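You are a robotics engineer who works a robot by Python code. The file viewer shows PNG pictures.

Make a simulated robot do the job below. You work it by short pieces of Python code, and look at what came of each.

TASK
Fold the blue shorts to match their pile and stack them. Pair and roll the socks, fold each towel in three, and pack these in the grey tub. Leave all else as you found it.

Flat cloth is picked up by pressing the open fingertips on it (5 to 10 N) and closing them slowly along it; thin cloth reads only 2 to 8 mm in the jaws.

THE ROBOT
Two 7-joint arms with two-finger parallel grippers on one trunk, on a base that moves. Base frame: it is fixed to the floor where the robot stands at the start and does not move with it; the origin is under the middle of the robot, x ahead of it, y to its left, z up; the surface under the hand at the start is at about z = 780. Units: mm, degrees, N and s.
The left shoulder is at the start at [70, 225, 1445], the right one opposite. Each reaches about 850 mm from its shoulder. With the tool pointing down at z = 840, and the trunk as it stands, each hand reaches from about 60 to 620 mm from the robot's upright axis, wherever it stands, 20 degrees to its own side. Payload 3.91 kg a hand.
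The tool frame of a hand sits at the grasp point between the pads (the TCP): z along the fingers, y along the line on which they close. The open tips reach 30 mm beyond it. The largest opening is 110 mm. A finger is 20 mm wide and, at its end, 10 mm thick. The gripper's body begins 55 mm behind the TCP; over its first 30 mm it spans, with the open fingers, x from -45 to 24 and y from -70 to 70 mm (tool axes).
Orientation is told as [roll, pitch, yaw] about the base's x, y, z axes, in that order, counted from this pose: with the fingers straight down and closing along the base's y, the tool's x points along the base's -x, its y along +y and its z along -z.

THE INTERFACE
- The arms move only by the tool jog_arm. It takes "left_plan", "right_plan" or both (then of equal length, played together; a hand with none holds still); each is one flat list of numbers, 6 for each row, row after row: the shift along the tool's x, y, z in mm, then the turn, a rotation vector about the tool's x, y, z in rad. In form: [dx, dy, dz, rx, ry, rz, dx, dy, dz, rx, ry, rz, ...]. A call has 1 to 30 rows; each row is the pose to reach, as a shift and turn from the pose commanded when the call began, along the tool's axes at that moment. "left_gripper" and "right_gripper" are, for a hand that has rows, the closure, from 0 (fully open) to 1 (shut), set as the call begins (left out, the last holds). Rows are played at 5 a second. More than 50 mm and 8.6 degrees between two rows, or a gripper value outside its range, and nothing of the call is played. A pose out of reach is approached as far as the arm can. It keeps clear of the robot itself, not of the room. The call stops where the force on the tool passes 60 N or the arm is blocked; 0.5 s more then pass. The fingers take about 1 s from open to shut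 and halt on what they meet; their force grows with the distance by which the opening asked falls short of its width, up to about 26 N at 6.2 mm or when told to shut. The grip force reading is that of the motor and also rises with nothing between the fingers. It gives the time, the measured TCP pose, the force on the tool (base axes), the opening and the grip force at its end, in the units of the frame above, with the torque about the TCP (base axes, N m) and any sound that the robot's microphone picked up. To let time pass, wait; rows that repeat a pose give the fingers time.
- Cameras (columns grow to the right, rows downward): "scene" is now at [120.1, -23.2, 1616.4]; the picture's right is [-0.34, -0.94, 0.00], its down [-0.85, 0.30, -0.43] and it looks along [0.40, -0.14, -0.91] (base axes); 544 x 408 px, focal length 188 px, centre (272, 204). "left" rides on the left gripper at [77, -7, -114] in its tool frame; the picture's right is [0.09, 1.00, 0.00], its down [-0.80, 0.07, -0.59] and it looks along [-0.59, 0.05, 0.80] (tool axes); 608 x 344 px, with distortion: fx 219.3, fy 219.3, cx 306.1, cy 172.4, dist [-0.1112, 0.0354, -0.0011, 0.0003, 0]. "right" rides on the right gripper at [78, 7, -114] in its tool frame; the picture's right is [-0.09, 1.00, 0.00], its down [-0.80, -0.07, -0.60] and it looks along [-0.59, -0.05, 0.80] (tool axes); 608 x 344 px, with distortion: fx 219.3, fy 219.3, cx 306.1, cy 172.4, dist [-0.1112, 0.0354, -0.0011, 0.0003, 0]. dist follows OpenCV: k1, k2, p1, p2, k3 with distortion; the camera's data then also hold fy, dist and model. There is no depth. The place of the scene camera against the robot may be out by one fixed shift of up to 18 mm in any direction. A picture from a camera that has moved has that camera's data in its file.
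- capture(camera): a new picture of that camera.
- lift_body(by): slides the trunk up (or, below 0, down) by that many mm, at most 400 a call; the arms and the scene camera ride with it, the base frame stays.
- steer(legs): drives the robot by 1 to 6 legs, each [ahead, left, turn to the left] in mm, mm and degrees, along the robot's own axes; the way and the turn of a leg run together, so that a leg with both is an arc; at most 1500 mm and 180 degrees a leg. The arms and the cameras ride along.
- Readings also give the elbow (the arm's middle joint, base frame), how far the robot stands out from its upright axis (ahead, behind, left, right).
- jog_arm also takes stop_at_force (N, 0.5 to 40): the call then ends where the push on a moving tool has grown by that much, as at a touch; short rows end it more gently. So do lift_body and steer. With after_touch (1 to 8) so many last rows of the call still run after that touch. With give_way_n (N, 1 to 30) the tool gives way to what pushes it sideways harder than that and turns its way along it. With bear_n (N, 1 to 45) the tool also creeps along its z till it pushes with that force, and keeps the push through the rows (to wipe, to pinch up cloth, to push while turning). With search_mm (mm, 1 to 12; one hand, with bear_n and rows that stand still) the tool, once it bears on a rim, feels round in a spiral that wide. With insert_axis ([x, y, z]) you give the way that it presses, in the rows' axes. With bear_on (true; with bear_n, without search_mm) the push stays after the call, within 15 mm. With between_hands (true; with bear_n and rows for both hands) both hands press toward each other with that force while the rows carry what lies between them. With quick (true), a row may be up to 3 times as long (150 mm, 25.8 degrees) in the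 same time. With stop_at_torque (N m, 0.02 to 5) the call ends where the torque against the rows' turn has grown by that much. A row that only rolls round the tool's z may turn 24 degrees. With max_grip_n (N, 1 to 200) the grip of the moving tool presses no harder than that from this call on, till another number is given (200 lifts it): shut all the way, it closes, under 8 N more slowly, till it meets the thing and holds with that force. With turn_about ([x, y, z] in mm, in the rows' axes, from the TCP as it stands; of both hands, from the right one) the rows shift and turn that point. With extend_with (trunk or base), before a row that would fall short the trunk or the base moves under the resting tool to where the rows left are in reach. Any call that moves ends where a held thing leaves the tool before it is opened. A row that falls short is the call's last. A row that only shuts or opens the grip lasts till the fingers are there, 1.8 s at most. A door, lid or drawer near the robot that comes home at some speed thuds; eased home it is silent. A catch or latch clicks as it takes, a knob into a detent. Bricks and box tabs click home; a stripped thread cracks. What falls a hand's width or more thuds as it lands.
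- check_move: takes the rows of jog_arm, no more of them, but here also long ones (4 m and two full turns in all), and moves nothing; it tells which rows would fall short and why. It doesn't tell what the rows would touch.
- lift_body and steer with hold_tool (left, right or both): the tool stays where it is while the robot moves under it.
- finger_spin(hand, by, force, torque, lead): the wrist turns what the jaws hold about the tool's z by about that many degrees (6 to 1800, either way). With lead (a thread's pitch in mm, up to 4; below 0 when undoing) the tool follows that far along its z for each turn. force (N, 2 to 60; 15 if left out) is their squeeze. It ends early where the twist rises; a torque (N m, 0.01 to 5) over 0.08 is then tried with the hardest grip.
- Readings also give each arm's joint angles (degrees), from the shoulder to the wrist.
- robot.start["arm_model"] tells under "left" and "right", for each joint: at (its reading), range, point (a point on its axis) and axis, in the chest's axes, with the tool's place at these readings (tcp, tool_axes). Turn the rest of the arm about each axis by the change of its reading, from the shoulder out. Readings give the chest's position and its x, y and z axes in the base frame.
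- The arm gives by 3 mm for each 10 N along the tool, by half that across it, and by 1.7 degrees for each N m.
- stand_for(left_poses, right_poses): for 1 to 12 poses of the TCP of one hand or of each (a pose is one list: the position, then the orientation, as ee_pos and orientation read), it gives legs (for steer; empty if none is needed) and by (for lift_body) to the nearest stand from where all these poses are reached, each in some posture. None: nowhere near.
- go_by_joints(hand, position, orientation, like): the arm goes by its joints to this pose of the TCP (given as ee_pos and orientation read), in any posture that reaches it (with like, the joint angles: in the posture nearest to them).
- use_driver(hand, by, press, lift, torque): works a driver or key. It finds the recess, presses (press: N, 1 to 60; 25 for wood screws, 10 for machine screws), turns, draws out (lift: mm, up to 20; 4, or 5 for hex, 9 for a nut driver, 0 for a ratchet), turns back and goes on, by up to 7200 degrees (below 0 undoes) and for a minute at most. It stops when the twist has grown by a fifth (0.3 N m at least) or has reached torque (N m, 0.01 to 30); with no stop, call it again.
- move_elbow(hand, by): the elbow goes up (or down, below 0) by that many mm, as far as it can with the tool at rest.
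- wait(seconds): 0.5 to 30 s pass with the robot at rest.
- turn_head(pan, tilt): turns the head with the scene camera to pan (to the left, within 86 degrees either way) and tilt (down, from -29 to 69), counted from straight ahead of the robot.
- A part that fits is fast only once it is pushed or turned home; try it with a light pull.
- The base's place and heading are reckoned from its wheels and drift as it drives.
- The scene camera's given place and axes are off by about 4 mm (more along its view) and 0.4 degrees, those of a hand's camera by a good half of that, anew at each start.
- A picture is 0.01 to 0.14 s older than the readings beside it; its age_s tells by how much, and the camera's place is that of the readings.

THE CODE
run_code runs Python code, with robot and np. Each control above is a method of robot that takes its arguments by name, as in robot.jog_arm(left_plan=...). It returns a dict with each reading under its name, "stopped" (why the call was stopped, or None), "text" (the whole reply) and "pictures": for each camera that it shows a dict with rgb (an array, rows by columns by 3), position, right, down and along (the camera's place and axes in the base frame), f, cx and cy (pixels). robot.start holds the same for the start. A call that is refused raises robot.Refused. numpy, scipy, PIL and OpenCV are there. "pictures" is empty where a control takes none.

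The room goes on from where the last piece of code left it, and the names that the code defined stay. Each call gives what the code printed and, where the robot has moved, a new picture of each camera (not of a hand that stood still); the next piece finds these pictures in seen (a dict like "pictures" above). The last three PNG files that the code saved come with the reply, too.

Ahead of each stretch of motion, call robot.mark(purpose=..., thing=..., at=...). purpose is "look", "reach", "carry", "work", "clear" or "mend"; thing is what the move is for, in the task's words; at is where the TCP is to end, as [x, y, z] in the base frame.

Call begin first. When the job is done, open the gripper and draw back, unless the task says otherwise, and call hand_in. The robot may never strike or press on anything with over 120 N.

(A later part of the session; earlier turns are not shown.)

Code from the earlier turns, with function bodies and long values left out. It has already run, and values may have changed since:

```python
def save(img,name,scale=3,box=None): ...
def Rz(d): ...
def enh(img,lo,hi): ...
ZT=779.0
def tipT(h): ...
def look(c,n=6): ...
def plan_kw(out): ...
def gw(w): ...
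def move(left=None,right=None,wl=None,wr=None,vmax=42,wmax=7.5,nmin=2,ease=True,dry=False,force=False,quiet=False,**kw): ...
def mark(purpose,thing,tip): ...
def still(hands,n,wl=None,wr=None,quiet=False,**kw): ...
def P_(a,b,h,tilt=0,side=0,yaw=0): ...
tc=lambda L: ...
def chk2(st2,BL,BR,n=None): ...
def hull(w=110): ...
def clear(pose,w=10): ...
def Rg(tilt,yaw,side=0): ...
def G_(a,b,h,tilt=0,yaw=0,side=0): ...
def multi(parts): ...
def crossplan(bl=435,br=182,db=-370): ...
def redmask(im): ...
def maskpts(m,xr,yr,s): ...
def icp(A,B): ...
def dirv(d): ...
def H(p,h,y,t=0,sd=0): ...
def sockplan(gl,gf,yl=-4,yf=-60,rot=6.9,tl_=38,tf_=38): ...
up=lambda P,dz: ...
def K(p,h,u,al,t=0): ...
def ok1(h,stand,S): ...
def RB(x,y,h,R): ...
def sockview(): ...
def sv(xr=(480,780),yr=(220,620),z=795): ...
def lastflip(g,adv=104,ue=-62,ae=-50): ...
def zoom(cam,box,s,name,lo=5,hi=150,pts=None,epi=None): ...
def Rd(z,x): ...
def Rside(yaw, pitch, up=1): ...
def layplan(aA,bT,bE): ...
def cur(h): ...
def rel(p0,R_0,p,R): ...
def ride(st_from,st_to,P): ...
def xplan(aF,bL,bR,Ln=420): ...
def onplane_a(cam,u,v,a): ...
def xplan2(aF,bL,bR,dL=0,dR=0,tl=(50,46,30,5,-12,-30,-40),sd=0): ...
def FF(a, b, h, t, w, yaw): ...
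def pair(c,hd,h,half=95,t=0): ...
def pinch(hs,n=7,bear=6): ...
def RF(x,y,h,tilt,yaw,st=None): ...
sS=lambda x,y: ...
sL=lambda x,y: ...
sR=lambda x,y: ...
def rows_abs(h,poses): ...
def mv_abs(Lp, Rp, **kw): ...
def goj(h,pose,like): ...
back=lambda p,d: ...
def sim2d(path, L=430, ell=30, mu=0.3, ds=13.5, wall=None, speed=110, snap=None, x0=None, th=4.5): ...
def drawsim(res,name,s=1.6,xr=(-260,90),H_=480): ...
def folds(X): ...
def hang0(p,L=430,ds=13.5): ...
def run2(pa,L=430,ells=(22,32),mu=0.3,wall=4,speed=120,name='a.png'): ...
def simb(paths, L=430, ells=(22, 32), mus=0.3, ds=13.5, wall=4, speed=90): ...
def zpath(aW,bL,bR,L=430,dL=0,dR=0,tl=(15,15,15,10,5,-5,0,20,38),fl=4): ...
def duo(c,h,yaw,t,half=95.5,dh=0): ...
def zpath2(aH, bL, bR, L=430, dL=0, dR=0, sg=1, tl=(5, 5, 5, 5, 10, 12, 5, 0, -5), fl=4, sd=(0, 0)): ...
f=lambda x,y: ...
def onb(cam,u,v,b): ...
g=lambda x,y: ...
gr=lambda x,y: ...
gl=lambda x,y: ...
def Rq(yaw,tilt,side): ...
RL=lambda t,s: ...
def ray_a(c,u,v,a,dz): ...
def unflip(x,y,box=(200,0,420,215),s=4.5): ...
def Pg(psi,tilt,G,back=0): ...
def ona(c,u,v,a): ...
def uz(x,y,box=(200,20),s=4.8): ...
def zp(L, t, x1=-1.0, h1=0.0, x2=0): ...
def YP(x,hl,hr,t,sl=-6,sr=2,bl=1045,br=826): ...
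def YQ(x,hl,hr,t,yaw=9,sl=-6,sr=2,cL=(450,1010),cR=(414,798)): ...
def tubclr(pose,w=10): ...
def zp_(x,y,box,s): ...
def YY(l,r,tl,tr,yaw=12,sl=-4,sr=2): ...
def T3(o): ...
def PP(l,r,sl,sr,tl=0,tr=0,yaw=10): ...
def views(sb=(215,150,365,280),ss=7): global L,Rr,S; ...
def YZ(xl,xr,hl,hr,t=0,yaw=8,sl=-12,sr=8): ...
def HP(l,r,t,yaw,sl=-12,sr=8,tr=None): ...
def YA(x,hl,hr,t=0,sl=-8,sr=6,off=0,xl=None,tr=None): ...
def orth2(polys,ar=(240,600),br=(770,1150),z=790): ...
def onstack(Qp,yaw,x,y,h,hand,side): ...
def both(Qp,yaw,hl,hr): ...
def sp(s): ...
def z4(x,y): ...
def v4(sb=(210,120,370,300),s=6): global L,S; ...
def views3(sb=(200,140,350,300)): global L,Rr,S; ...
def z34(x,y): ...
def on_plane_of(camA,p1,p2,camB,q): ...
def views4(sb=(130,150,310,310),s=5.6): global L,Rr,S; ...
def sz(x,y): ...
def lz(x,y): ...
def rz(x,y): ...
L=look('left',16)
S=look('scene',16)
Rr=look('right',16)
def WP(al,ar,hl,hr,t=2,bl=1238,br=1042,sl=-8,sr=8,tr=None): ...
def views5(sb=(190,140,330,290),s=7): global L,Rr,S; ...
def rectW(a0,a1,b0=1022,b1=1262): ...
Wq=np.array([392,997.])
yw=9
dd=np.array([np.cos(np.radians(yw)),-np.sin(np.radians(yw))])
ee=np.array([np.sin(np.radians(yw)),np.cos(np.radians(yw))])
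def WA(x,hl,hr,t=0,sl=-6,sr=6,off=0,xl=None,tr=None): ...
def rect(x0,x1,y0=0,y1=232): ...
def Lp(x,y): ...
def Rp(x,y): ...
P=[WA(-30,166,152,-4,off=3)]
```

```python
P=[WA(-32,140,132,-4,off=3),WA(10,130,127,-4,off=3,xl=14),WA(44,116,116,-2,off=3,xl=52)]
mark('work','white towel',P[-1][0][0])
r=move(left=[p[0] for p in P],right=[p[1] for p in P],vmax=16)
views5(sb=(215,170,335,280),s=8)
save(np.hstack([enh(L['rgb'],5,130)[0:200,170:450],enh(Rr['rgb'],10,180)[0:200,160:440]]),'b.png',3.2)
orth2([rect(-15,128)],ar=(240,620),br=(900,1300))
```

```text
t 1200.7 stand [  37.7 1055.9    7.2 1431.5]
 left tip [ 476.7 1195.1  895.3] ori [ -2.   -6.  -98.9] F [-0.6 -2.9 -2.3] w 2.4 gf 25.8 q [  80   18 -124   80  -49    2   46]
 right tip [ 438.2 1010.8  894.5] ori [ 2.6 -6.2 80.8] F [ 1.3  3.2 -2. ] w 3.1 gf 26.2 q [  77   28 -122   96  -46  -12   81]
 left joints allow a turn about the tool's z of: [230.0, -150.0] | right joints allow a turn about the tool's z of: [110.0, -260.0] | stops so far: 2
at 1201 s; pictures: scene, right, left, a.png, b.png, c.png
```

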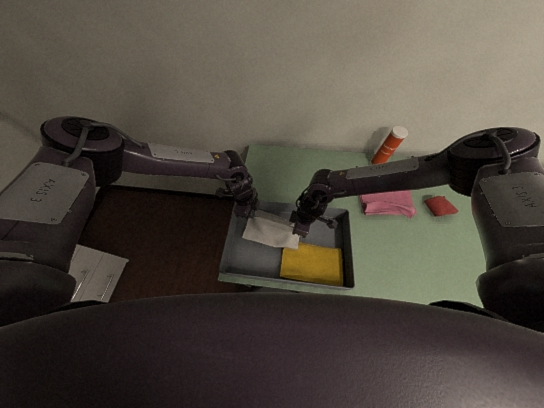

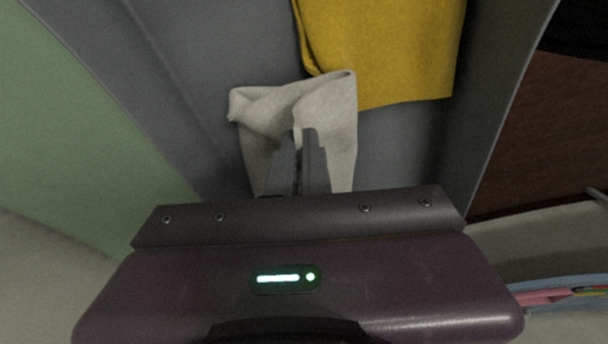

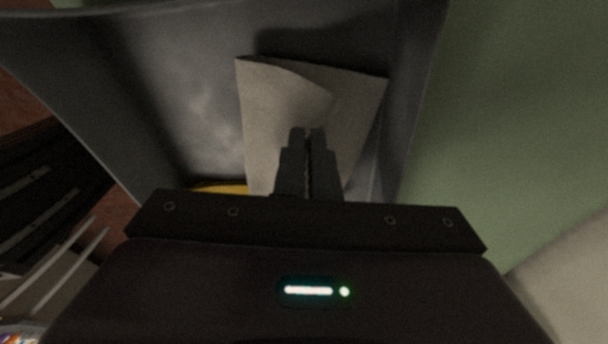

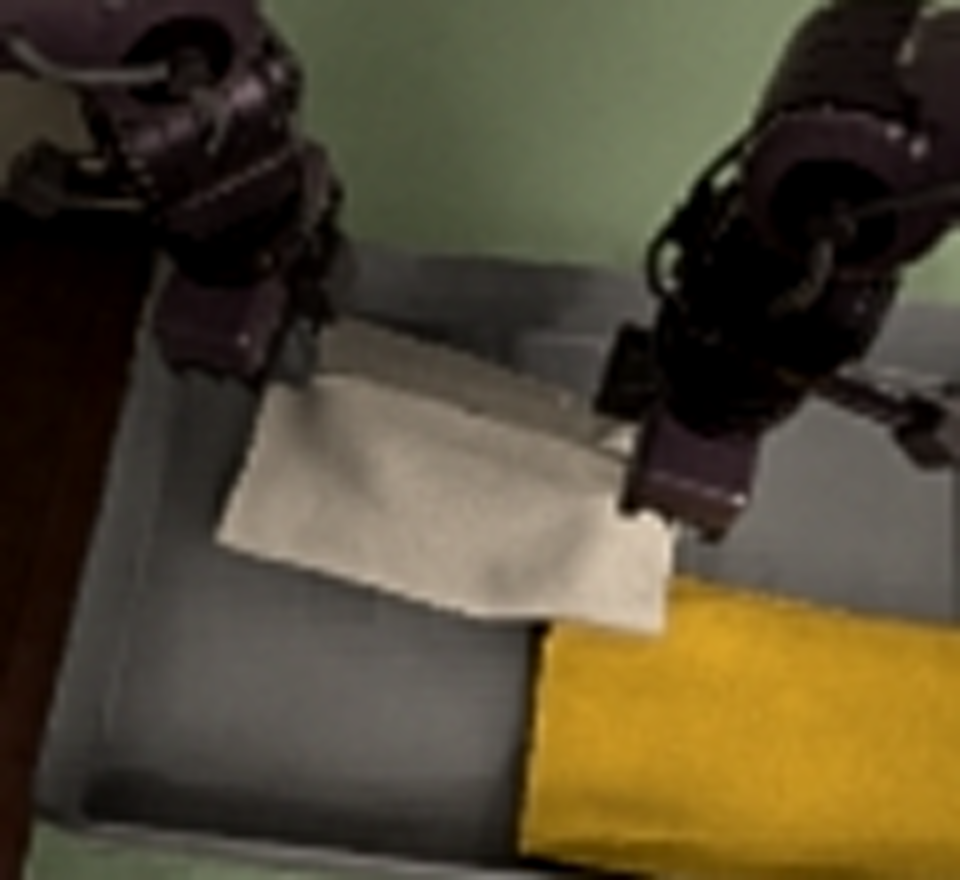

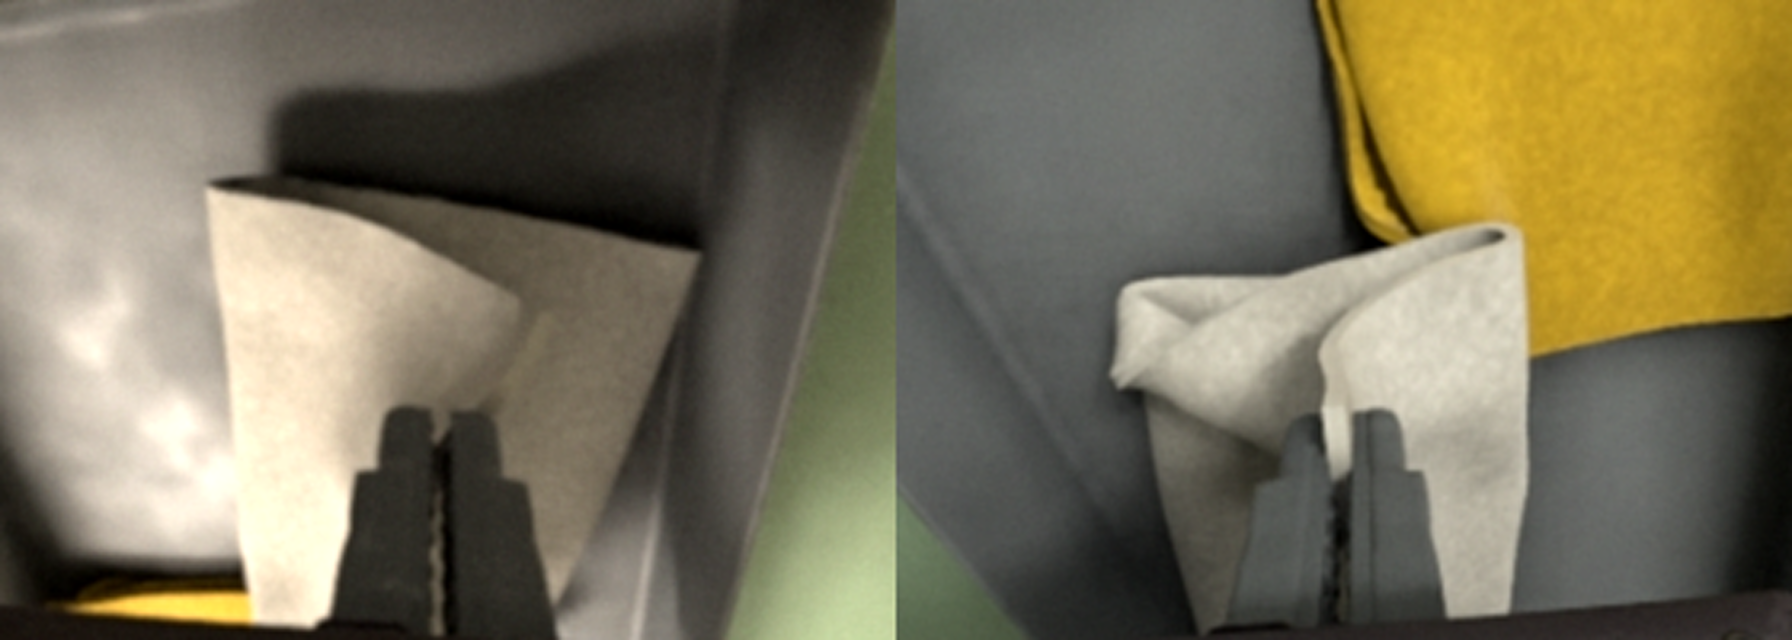

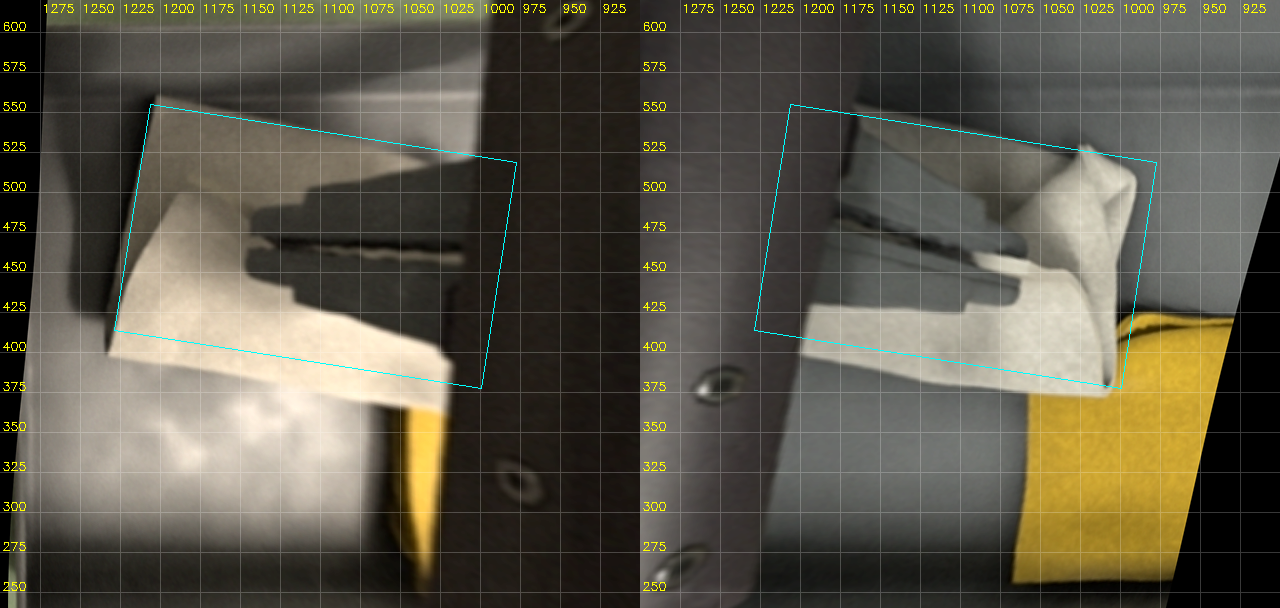

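```python
def WB(xl,yl,hl,xr,yr,hr,tl=0,tr=0,sl=-6,sr=6):
    l=Wq+yl*ee+xl*dd;r=Wq+yr*ee+xr*dd
    return ([l[0],l[1],ZT+hl],Rz(-yw)@Rg(tl,-90,sl)),([r[0],r[1],ZT+hr],Rz(-yw)@Rg(tr,90,sr))
P=[WB(82,209,96,70,26,100,0,0),WB(104,209,56,88,44,70,3,2,-5,4)]
print([(tubclr(p[0]),tubclr(p[1])) for p in P])
mark('work','white towel',P[-1][0][0])
r=move(left=[p[0] for p in P],right=[p[1] for p in P],vmax=14)
views5(sb=(215,170,335,280),s=8)
save(np.hstack([enh(L['rgb'],5,130)[0:200,170:450],enh(Rr['rgb'],10,180)[0:200,160:440]]),'b.png',3.2)
orth2([rect(-15,128)],ar=(240,620),br=(900,1300))
```

```text
[(80.0, 84.0), (40.5, 56.0)]
t 1202.8 stand [  37.7 1055.9    7.2 1431.5]
 left tip [ 527.7 1187.6  835.3] ori [  2.9  -4.9 -99.3] F [ 1.4 -1.6 -2.1] w 2.4 gf 26.0 q [  71    9 -125   59  -42    3   40]
 right tip [ 486.  1027.   848.7] ori [-2.2 -3.8 81.4] F [ 0.8  0.4 -0.9] w 3.1 gf 25.2 q [  72   19 -122   79  -45  -12   77]
 left joints allow a turn about the tool's z of: [230.0, -260.0] | right joints allow a turn about the tool's z of: [250.0, -260.0] | stops so far: 2
at 1203 s; pictures: scene, right, left, a.png, b.png, c.png
```

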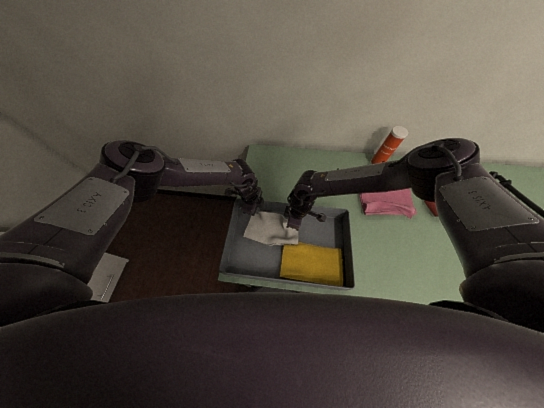

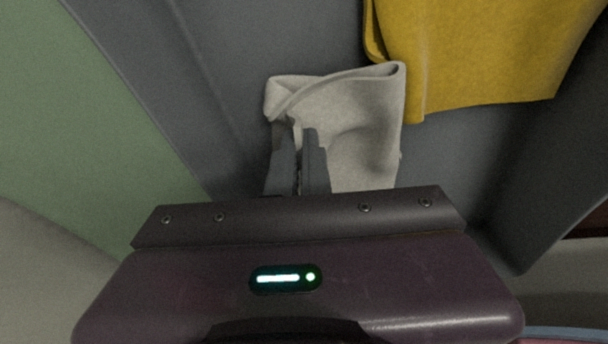

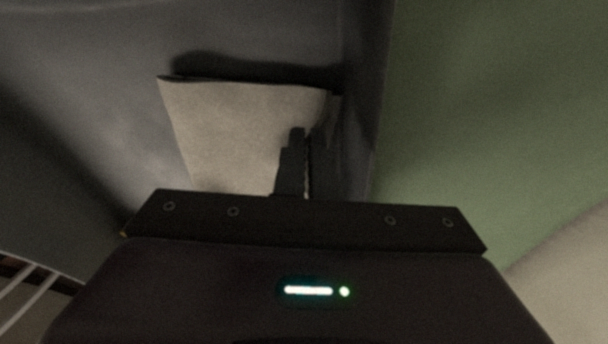

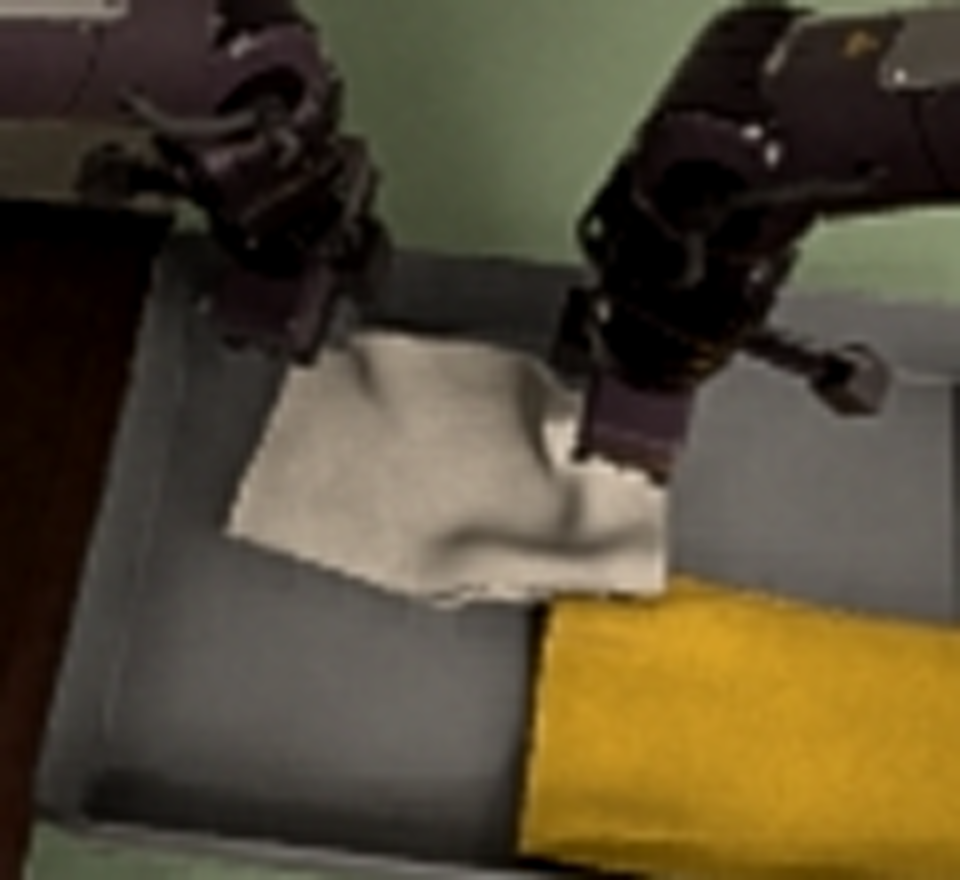

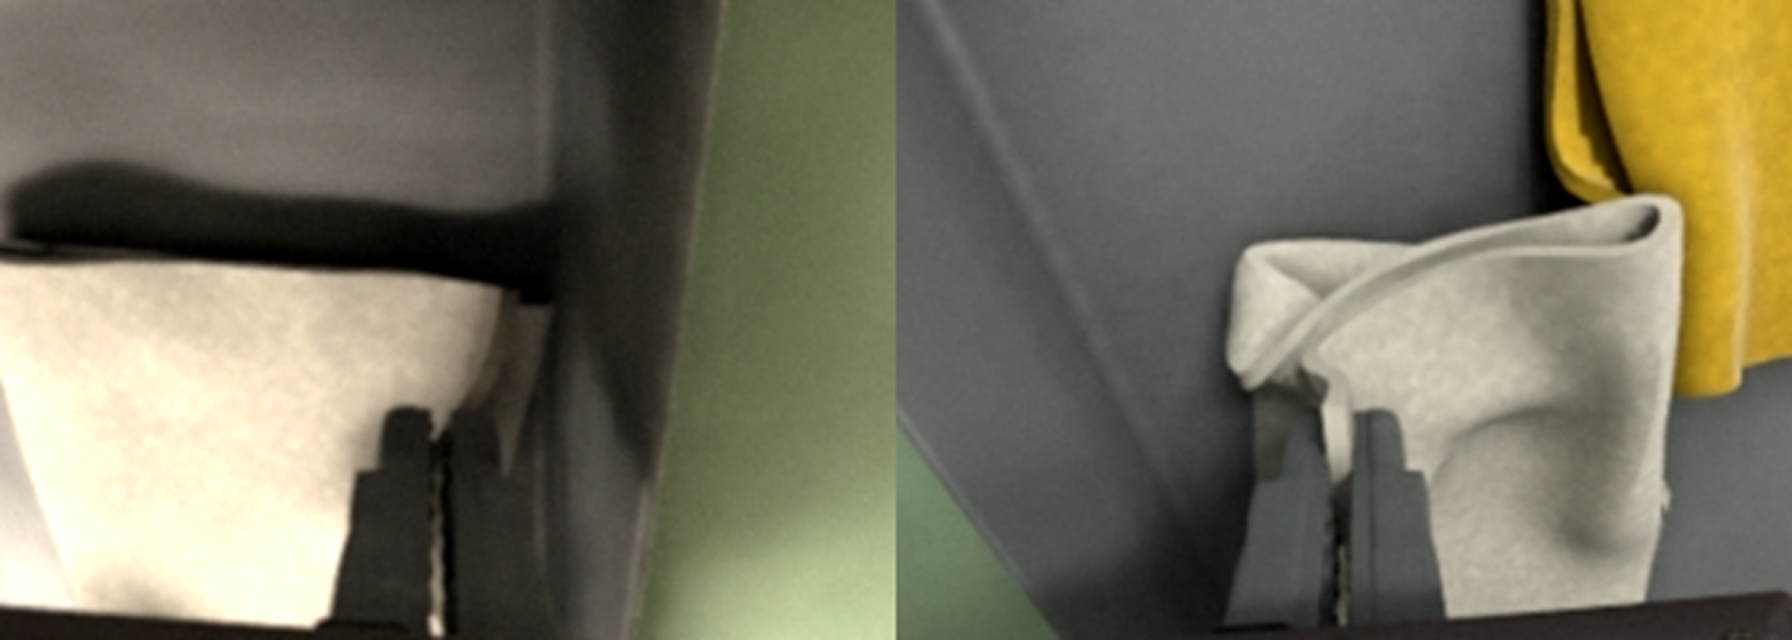

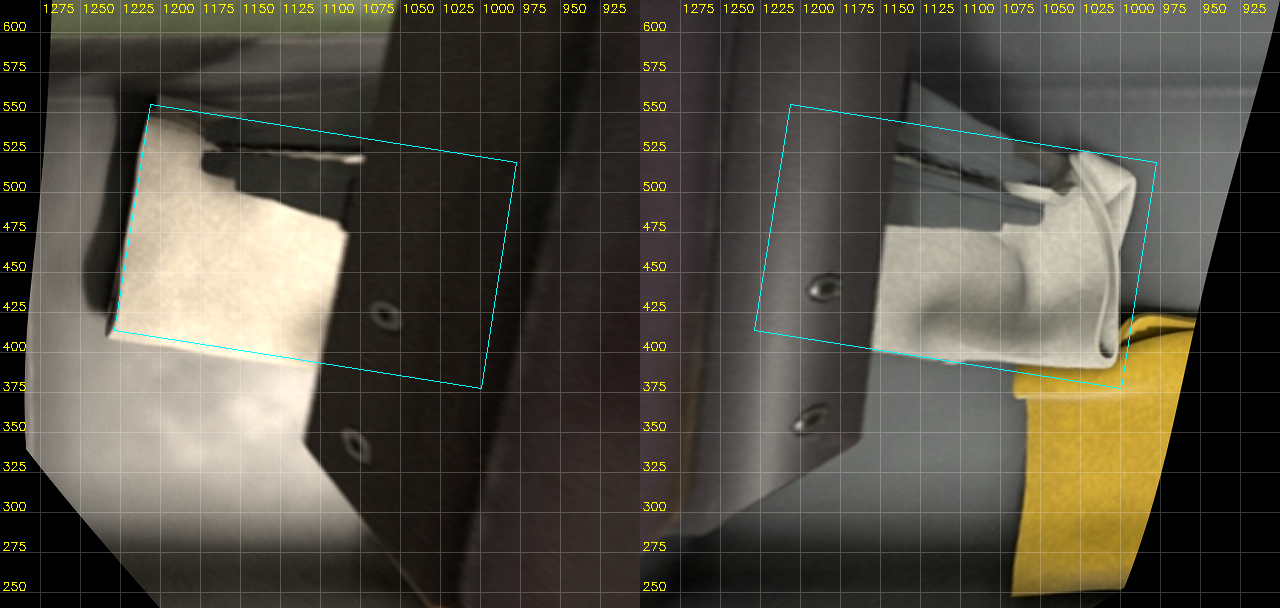

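```python
cl=[np.r_[Wq+x*dd+y*ee,ZT+h] for x,y,h in ((100,60,18),(100,40,18),(100,20,18))]
zoom(Rr,(250,50,420,180),6.5,'b.png',10,190,pts=cl)
zoom(L,(240,70,370,170),7,'a.png',5,130)
```

```text
at 1203 s; pictures: b.png, a.png
```

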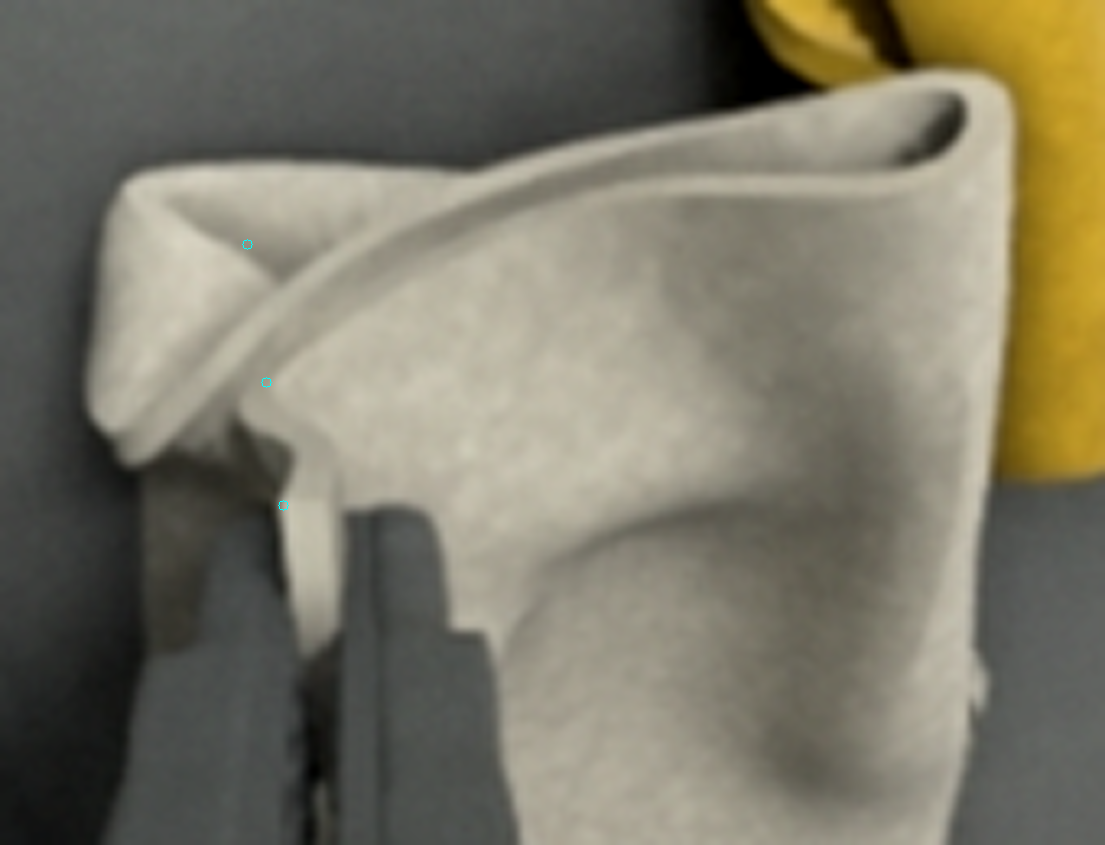

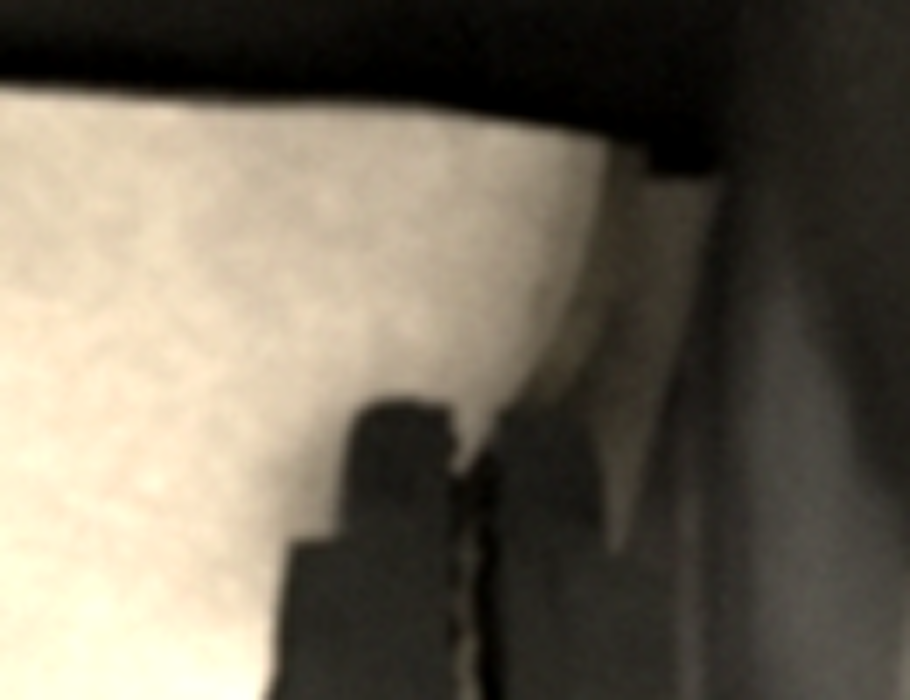

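```python
P=[WB(108,209,34,94,68,48,5,4,-4,2),WB(110,209,21,100,70,20,6,5,-4,0),WB(110,209,20,105,45,17,6,5,-4,0),WB(110,208,20,106,17,17,6,5,-4,0)]
print([(tubclr(p[0]),tubclr(p[1])) for p in P])
mark('work','white towel',P[-1][1][0])
r=move(left=[p[0] for p in P],right=[p[1] for p in P],vmax=9,stop_at_force=18)
views5(sb=(215,170,335,280),s=8)
save(np.hstack([enh(L['rgb'],5,130)[0:200,170:450],enh(Rr['rgb'],10,180)[0:200,160:440]]),'b.png',3.2)
orth2([rect(-15,128)],ar=(240,620),br=(900,1300))
```

```text
[(20.0, 36.8), (8.6, 11.6), (7.6, 8.6), (7.6, 8.6)]
t 1208.0 stand [  37.7 1055.9    7.2 1431.2]
 left tip [ 533.2 1185.5  798.3] ori [  6.2  -3.9 -99.1] F [ 0.6 -2.5 -2.3] w 2.4 gf 26.8 q [  65    6 -126   51  -37    1   38]
 right tip [ 500.3 1000.3  799.3] ori [-5.4 -0.7 80.9] F [1.8 4.7 6.2] w 3.1 gf 26.0 q [  65   16 -122   68  -42  -14   71]
 left joints allow a turn about the tool's z of: [220.0, -260.0] | right joints allow a turn about the tool's z of: [250.0, -260.0] | stops so far: 2
at 1208 s; pictures: scene, right, left, a.png, b.png, c.png
```

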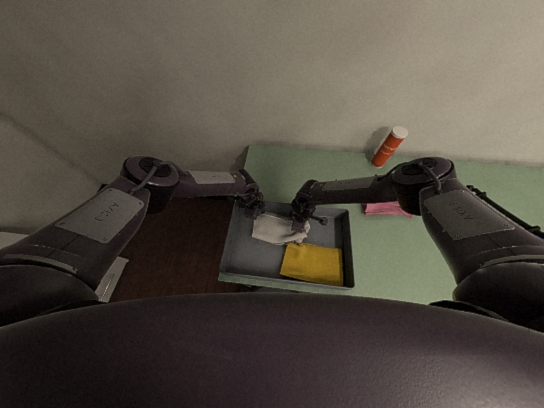

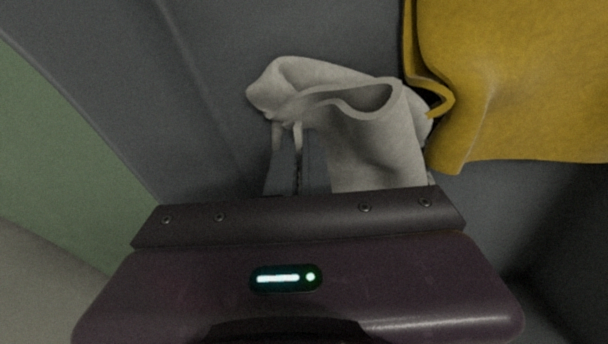

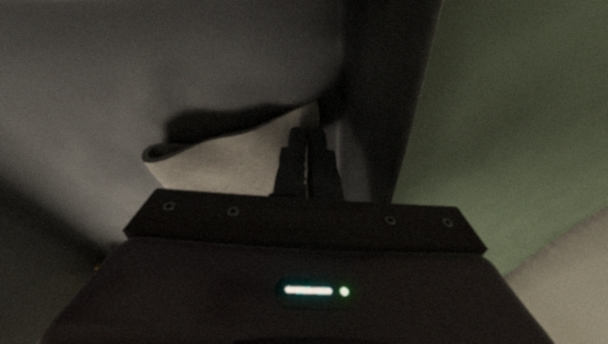

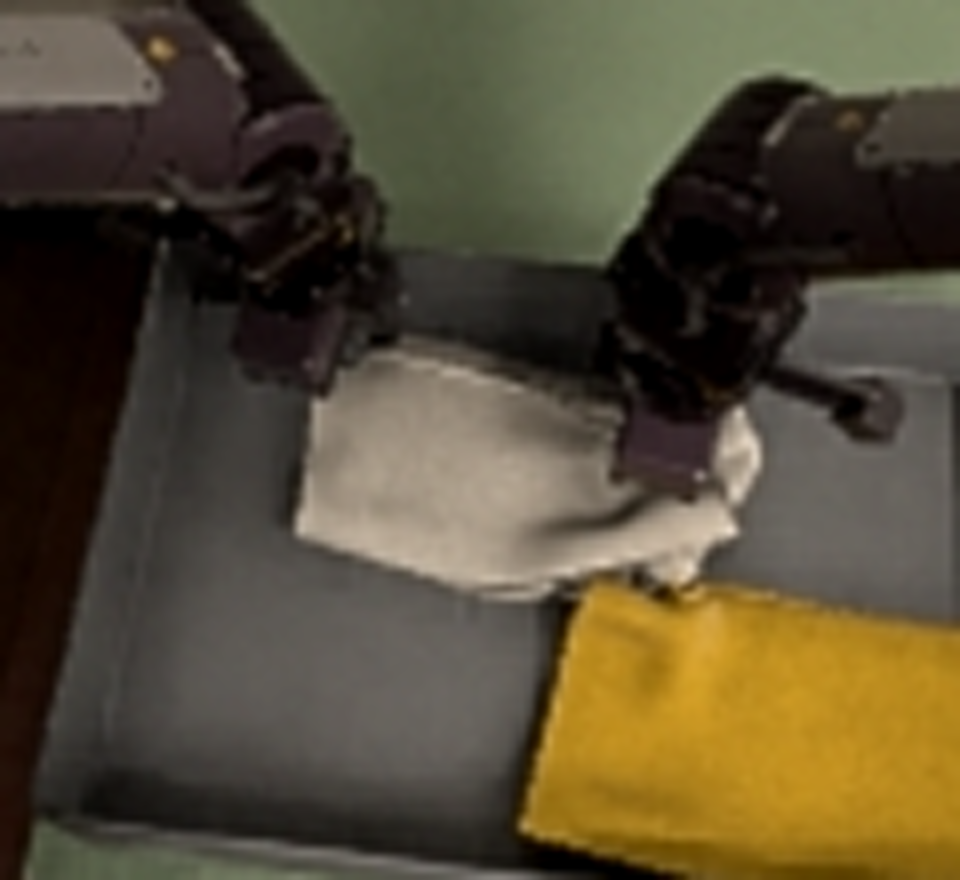

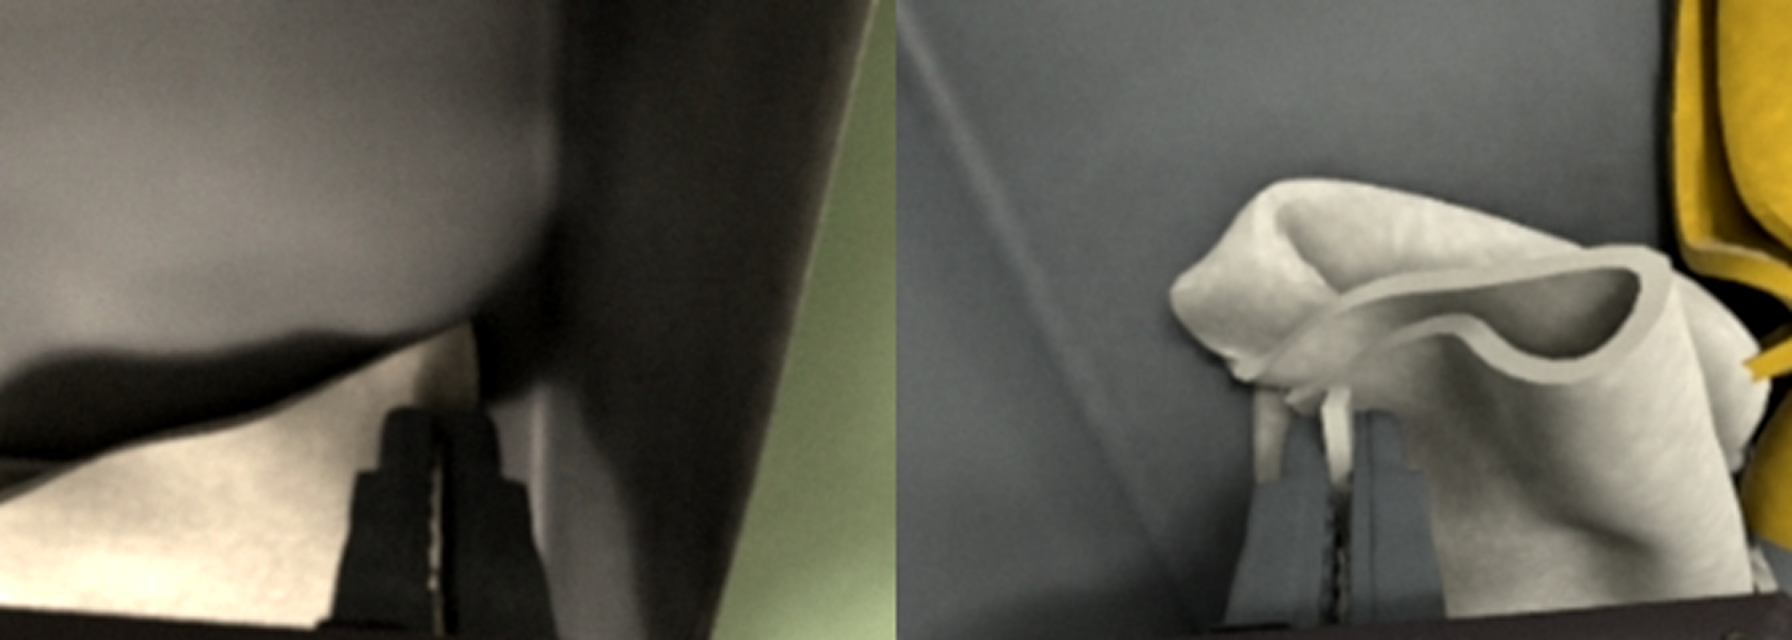

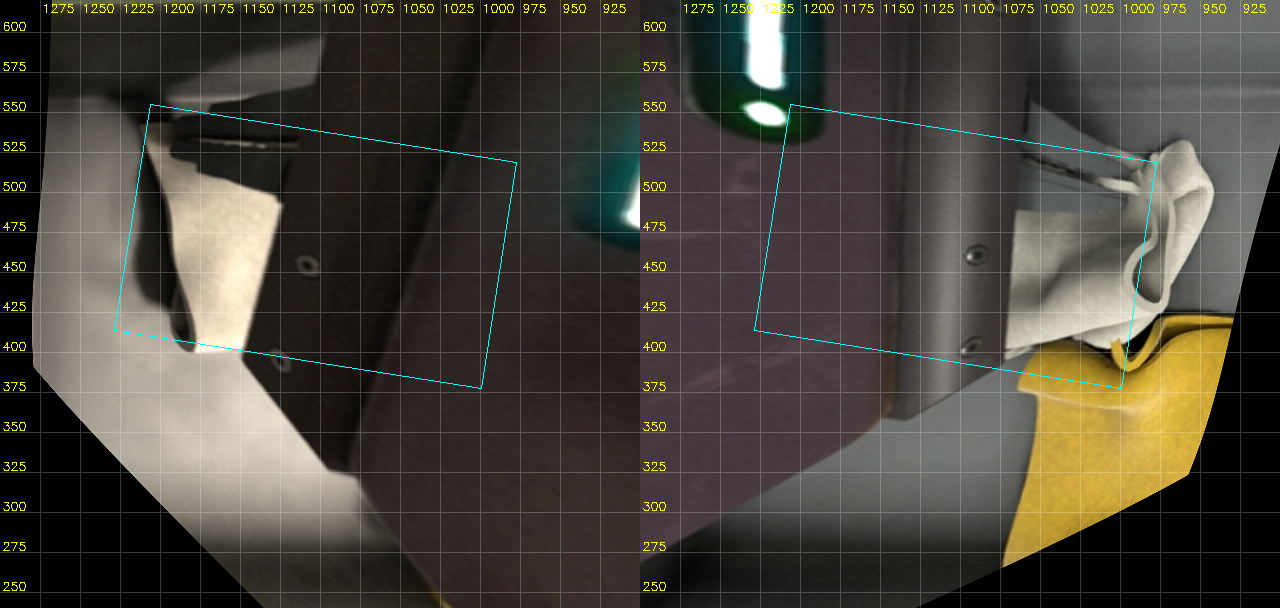

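```python
P=[WB(109,185,30,106,17,20,9,5,-3,0),WB(110,161,24,106,17,20,12,5,-2,0),WB(110,160,15,106,17,20,12,5,-2,0)]
print([(tubclr(p[0]),tubclr(p[1])) for p in P],tubclr(WB(110,208,11,106,17,20,12,5,-2,0)[0]))
mark('mend','white towel',P[-1][0][0])
r=move(left=[p[0] for p in P],right=[p[1] for p in P],vmax=14)
views5(sb=(215,170,335,280),s=8)
save(np.hstack([enh(L['rgb'],5,130)[0:200,130:410],enh(Rr['rgb'],10,180)[0:200,190:470]]),'b.png',3.2)
orth2([rect(-15,128)],ar=(240,620),br=(900,1300))
```

```text
[(19.0, 11.6), (17.0, 11.6), (8.0, 11.6)] 4.0
t 1209.8 stand [  37.7 1055.9    7.2 1431.3]
 left tip [ 525.6 1137.4  795.7] ori [ 12.   -2.1 -99.4] F [1.3 1.7 0.6] w 2.4 gf 25.9 q [  63    3 -125   55  -35  -10   41]
 right tip [499.2 996.2 799.1] ori [-4.9  0.3 80.9] F [1.4 3.7 8.3] w 3.1 gf 25.7 q [  65   16 -122   67  -44  -14   71]
 left joints allow a turn about the tool's z of: [230.0, -260.0] | right joints allow a turn about the tool's z of: [250.0, -260.0] | stops so far: 2
at 1210 s; pictures: scene, right, left, a.png, b.png, c.png
```

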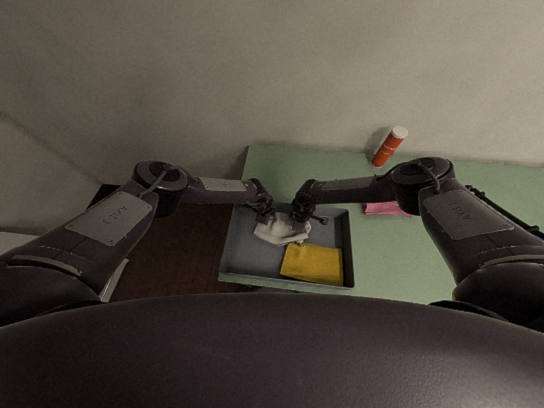

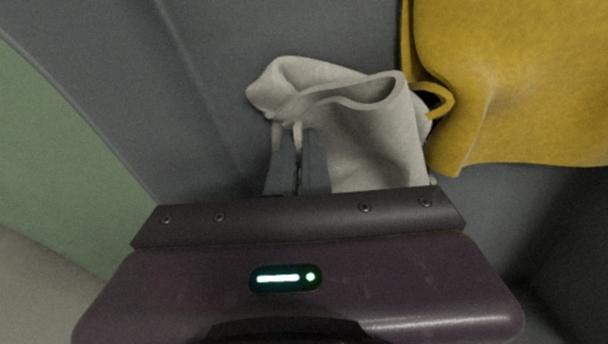

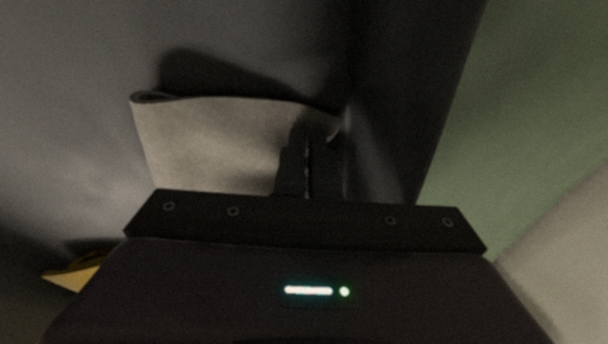

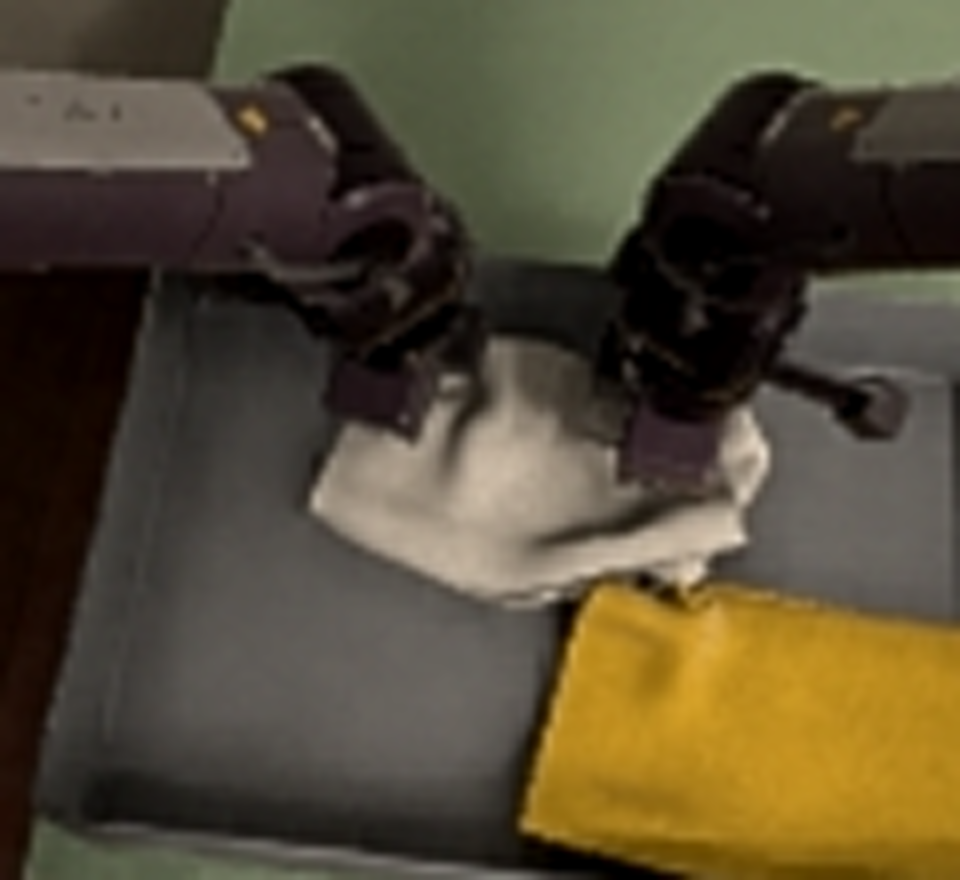

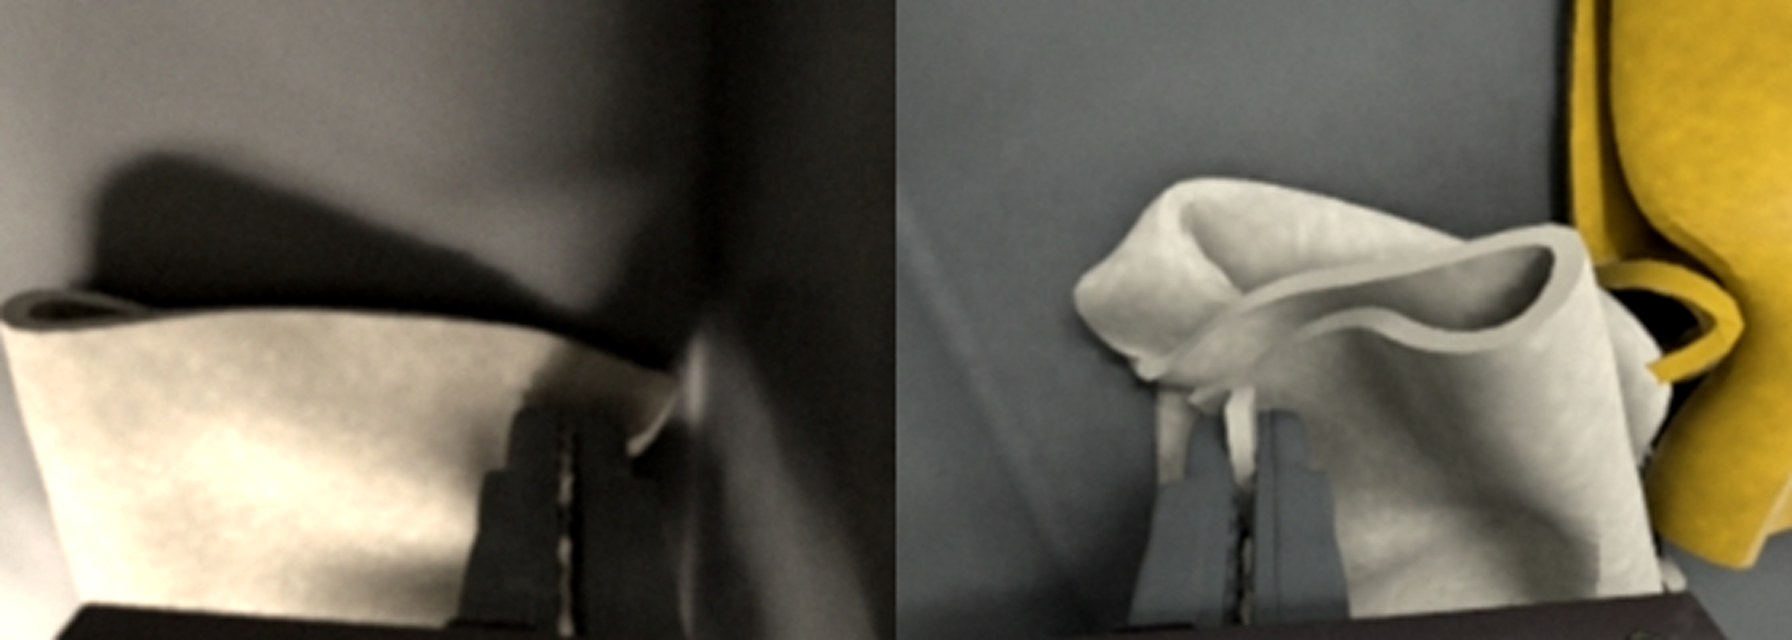

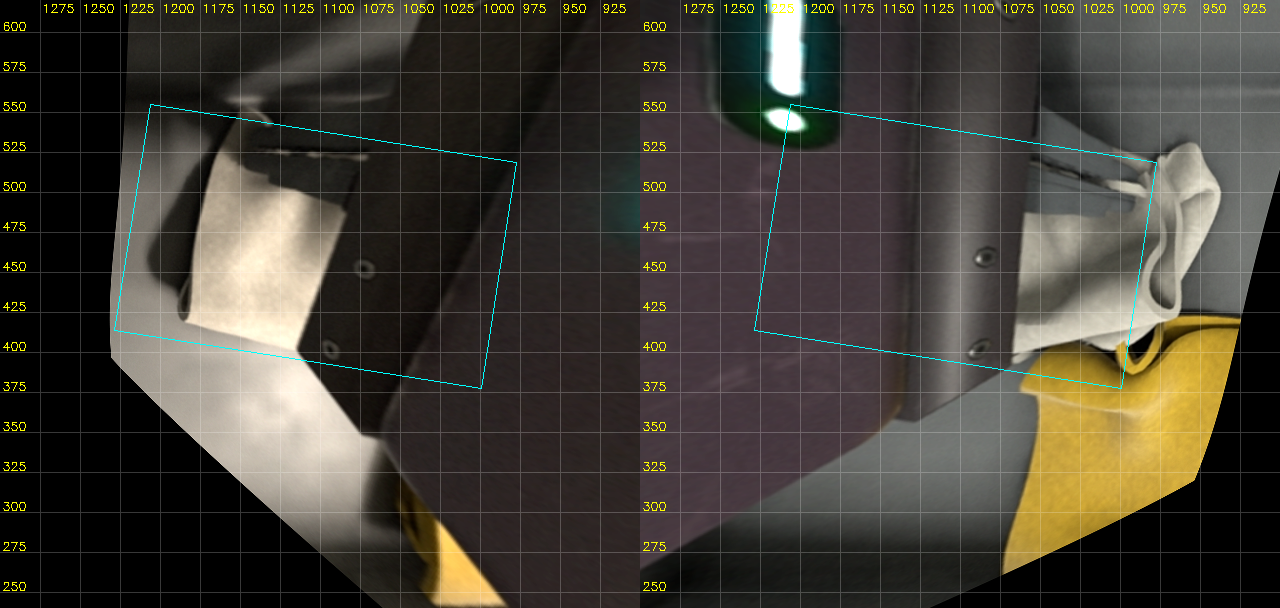

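```python
p=WB(110,160,14,105,16,23.5,12,5,-2,0)
r=move(left=[p[0]],right=[p[1]],vmax=6,quiet=True)
r=still(['left'],3,bear_n=8)
hl=tipT('left')[2]-ZT
p=WB(108,206,hl-2.5,105,16,23.5,12,5,-2,0)
mark('mend','white towel',p[0][0])
r=move(left=[p[0]],vmax=7)
views5(sb=(215,170,335,280),s=8)
save(np.hstack([enh(L['rgb'],5,130)[0:200,130:410],enh(Rr['rgb'],10,180)[0:200,190:470]]),'b.png',3.2)
orth2([rect(-15,128)],ar=(240,620),br=(900,1300))
```

```text
t 1211.3 stand [  37.7 1055.9    7.2 1431.1]
 left tip [ 526.  1137.1  793.4] ori [ 11.9  -2.2 -99.4] F [-0.  -1.5  6.3] w 2.4 gf 26.0 q [  61    4 -121   54  -37  -12   37]
 right tip [498.  994.7 800.5] ori [-4.9  0.1 80.9] F [2.3 2.5 1.5] w 3.1 gf 26.0 q [  65   17 -122   68  -43  -14   71]
 left joints allow a turn about the tool's z of: [230.0, -260.0] | stops so far: 2
t 1213.2 stand [  37.7 1055.9    7.2 1431. ]
 left tip [ 531.4 1180.7  790.6] ori [ 12.4  -2.2 -99.5] F [-0.2 -4.6  3. ] w 2.4 gf 25.9 q [  62   10 -121   56  -34  -11   34]
 right tip [498.  995.2 800.6] ori [-4.9  0.1 80.9] F [2.5 3.8 1.6] w 3.1 gf 25.6 q [  65   16 -122   68  -44  -14   71]
 left joints allow a turn about the tool's z of: [220.0, -270.0] | stops so far: 2
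at 1214 s; pictures: scene, left, a.png, b.png, c.png
```

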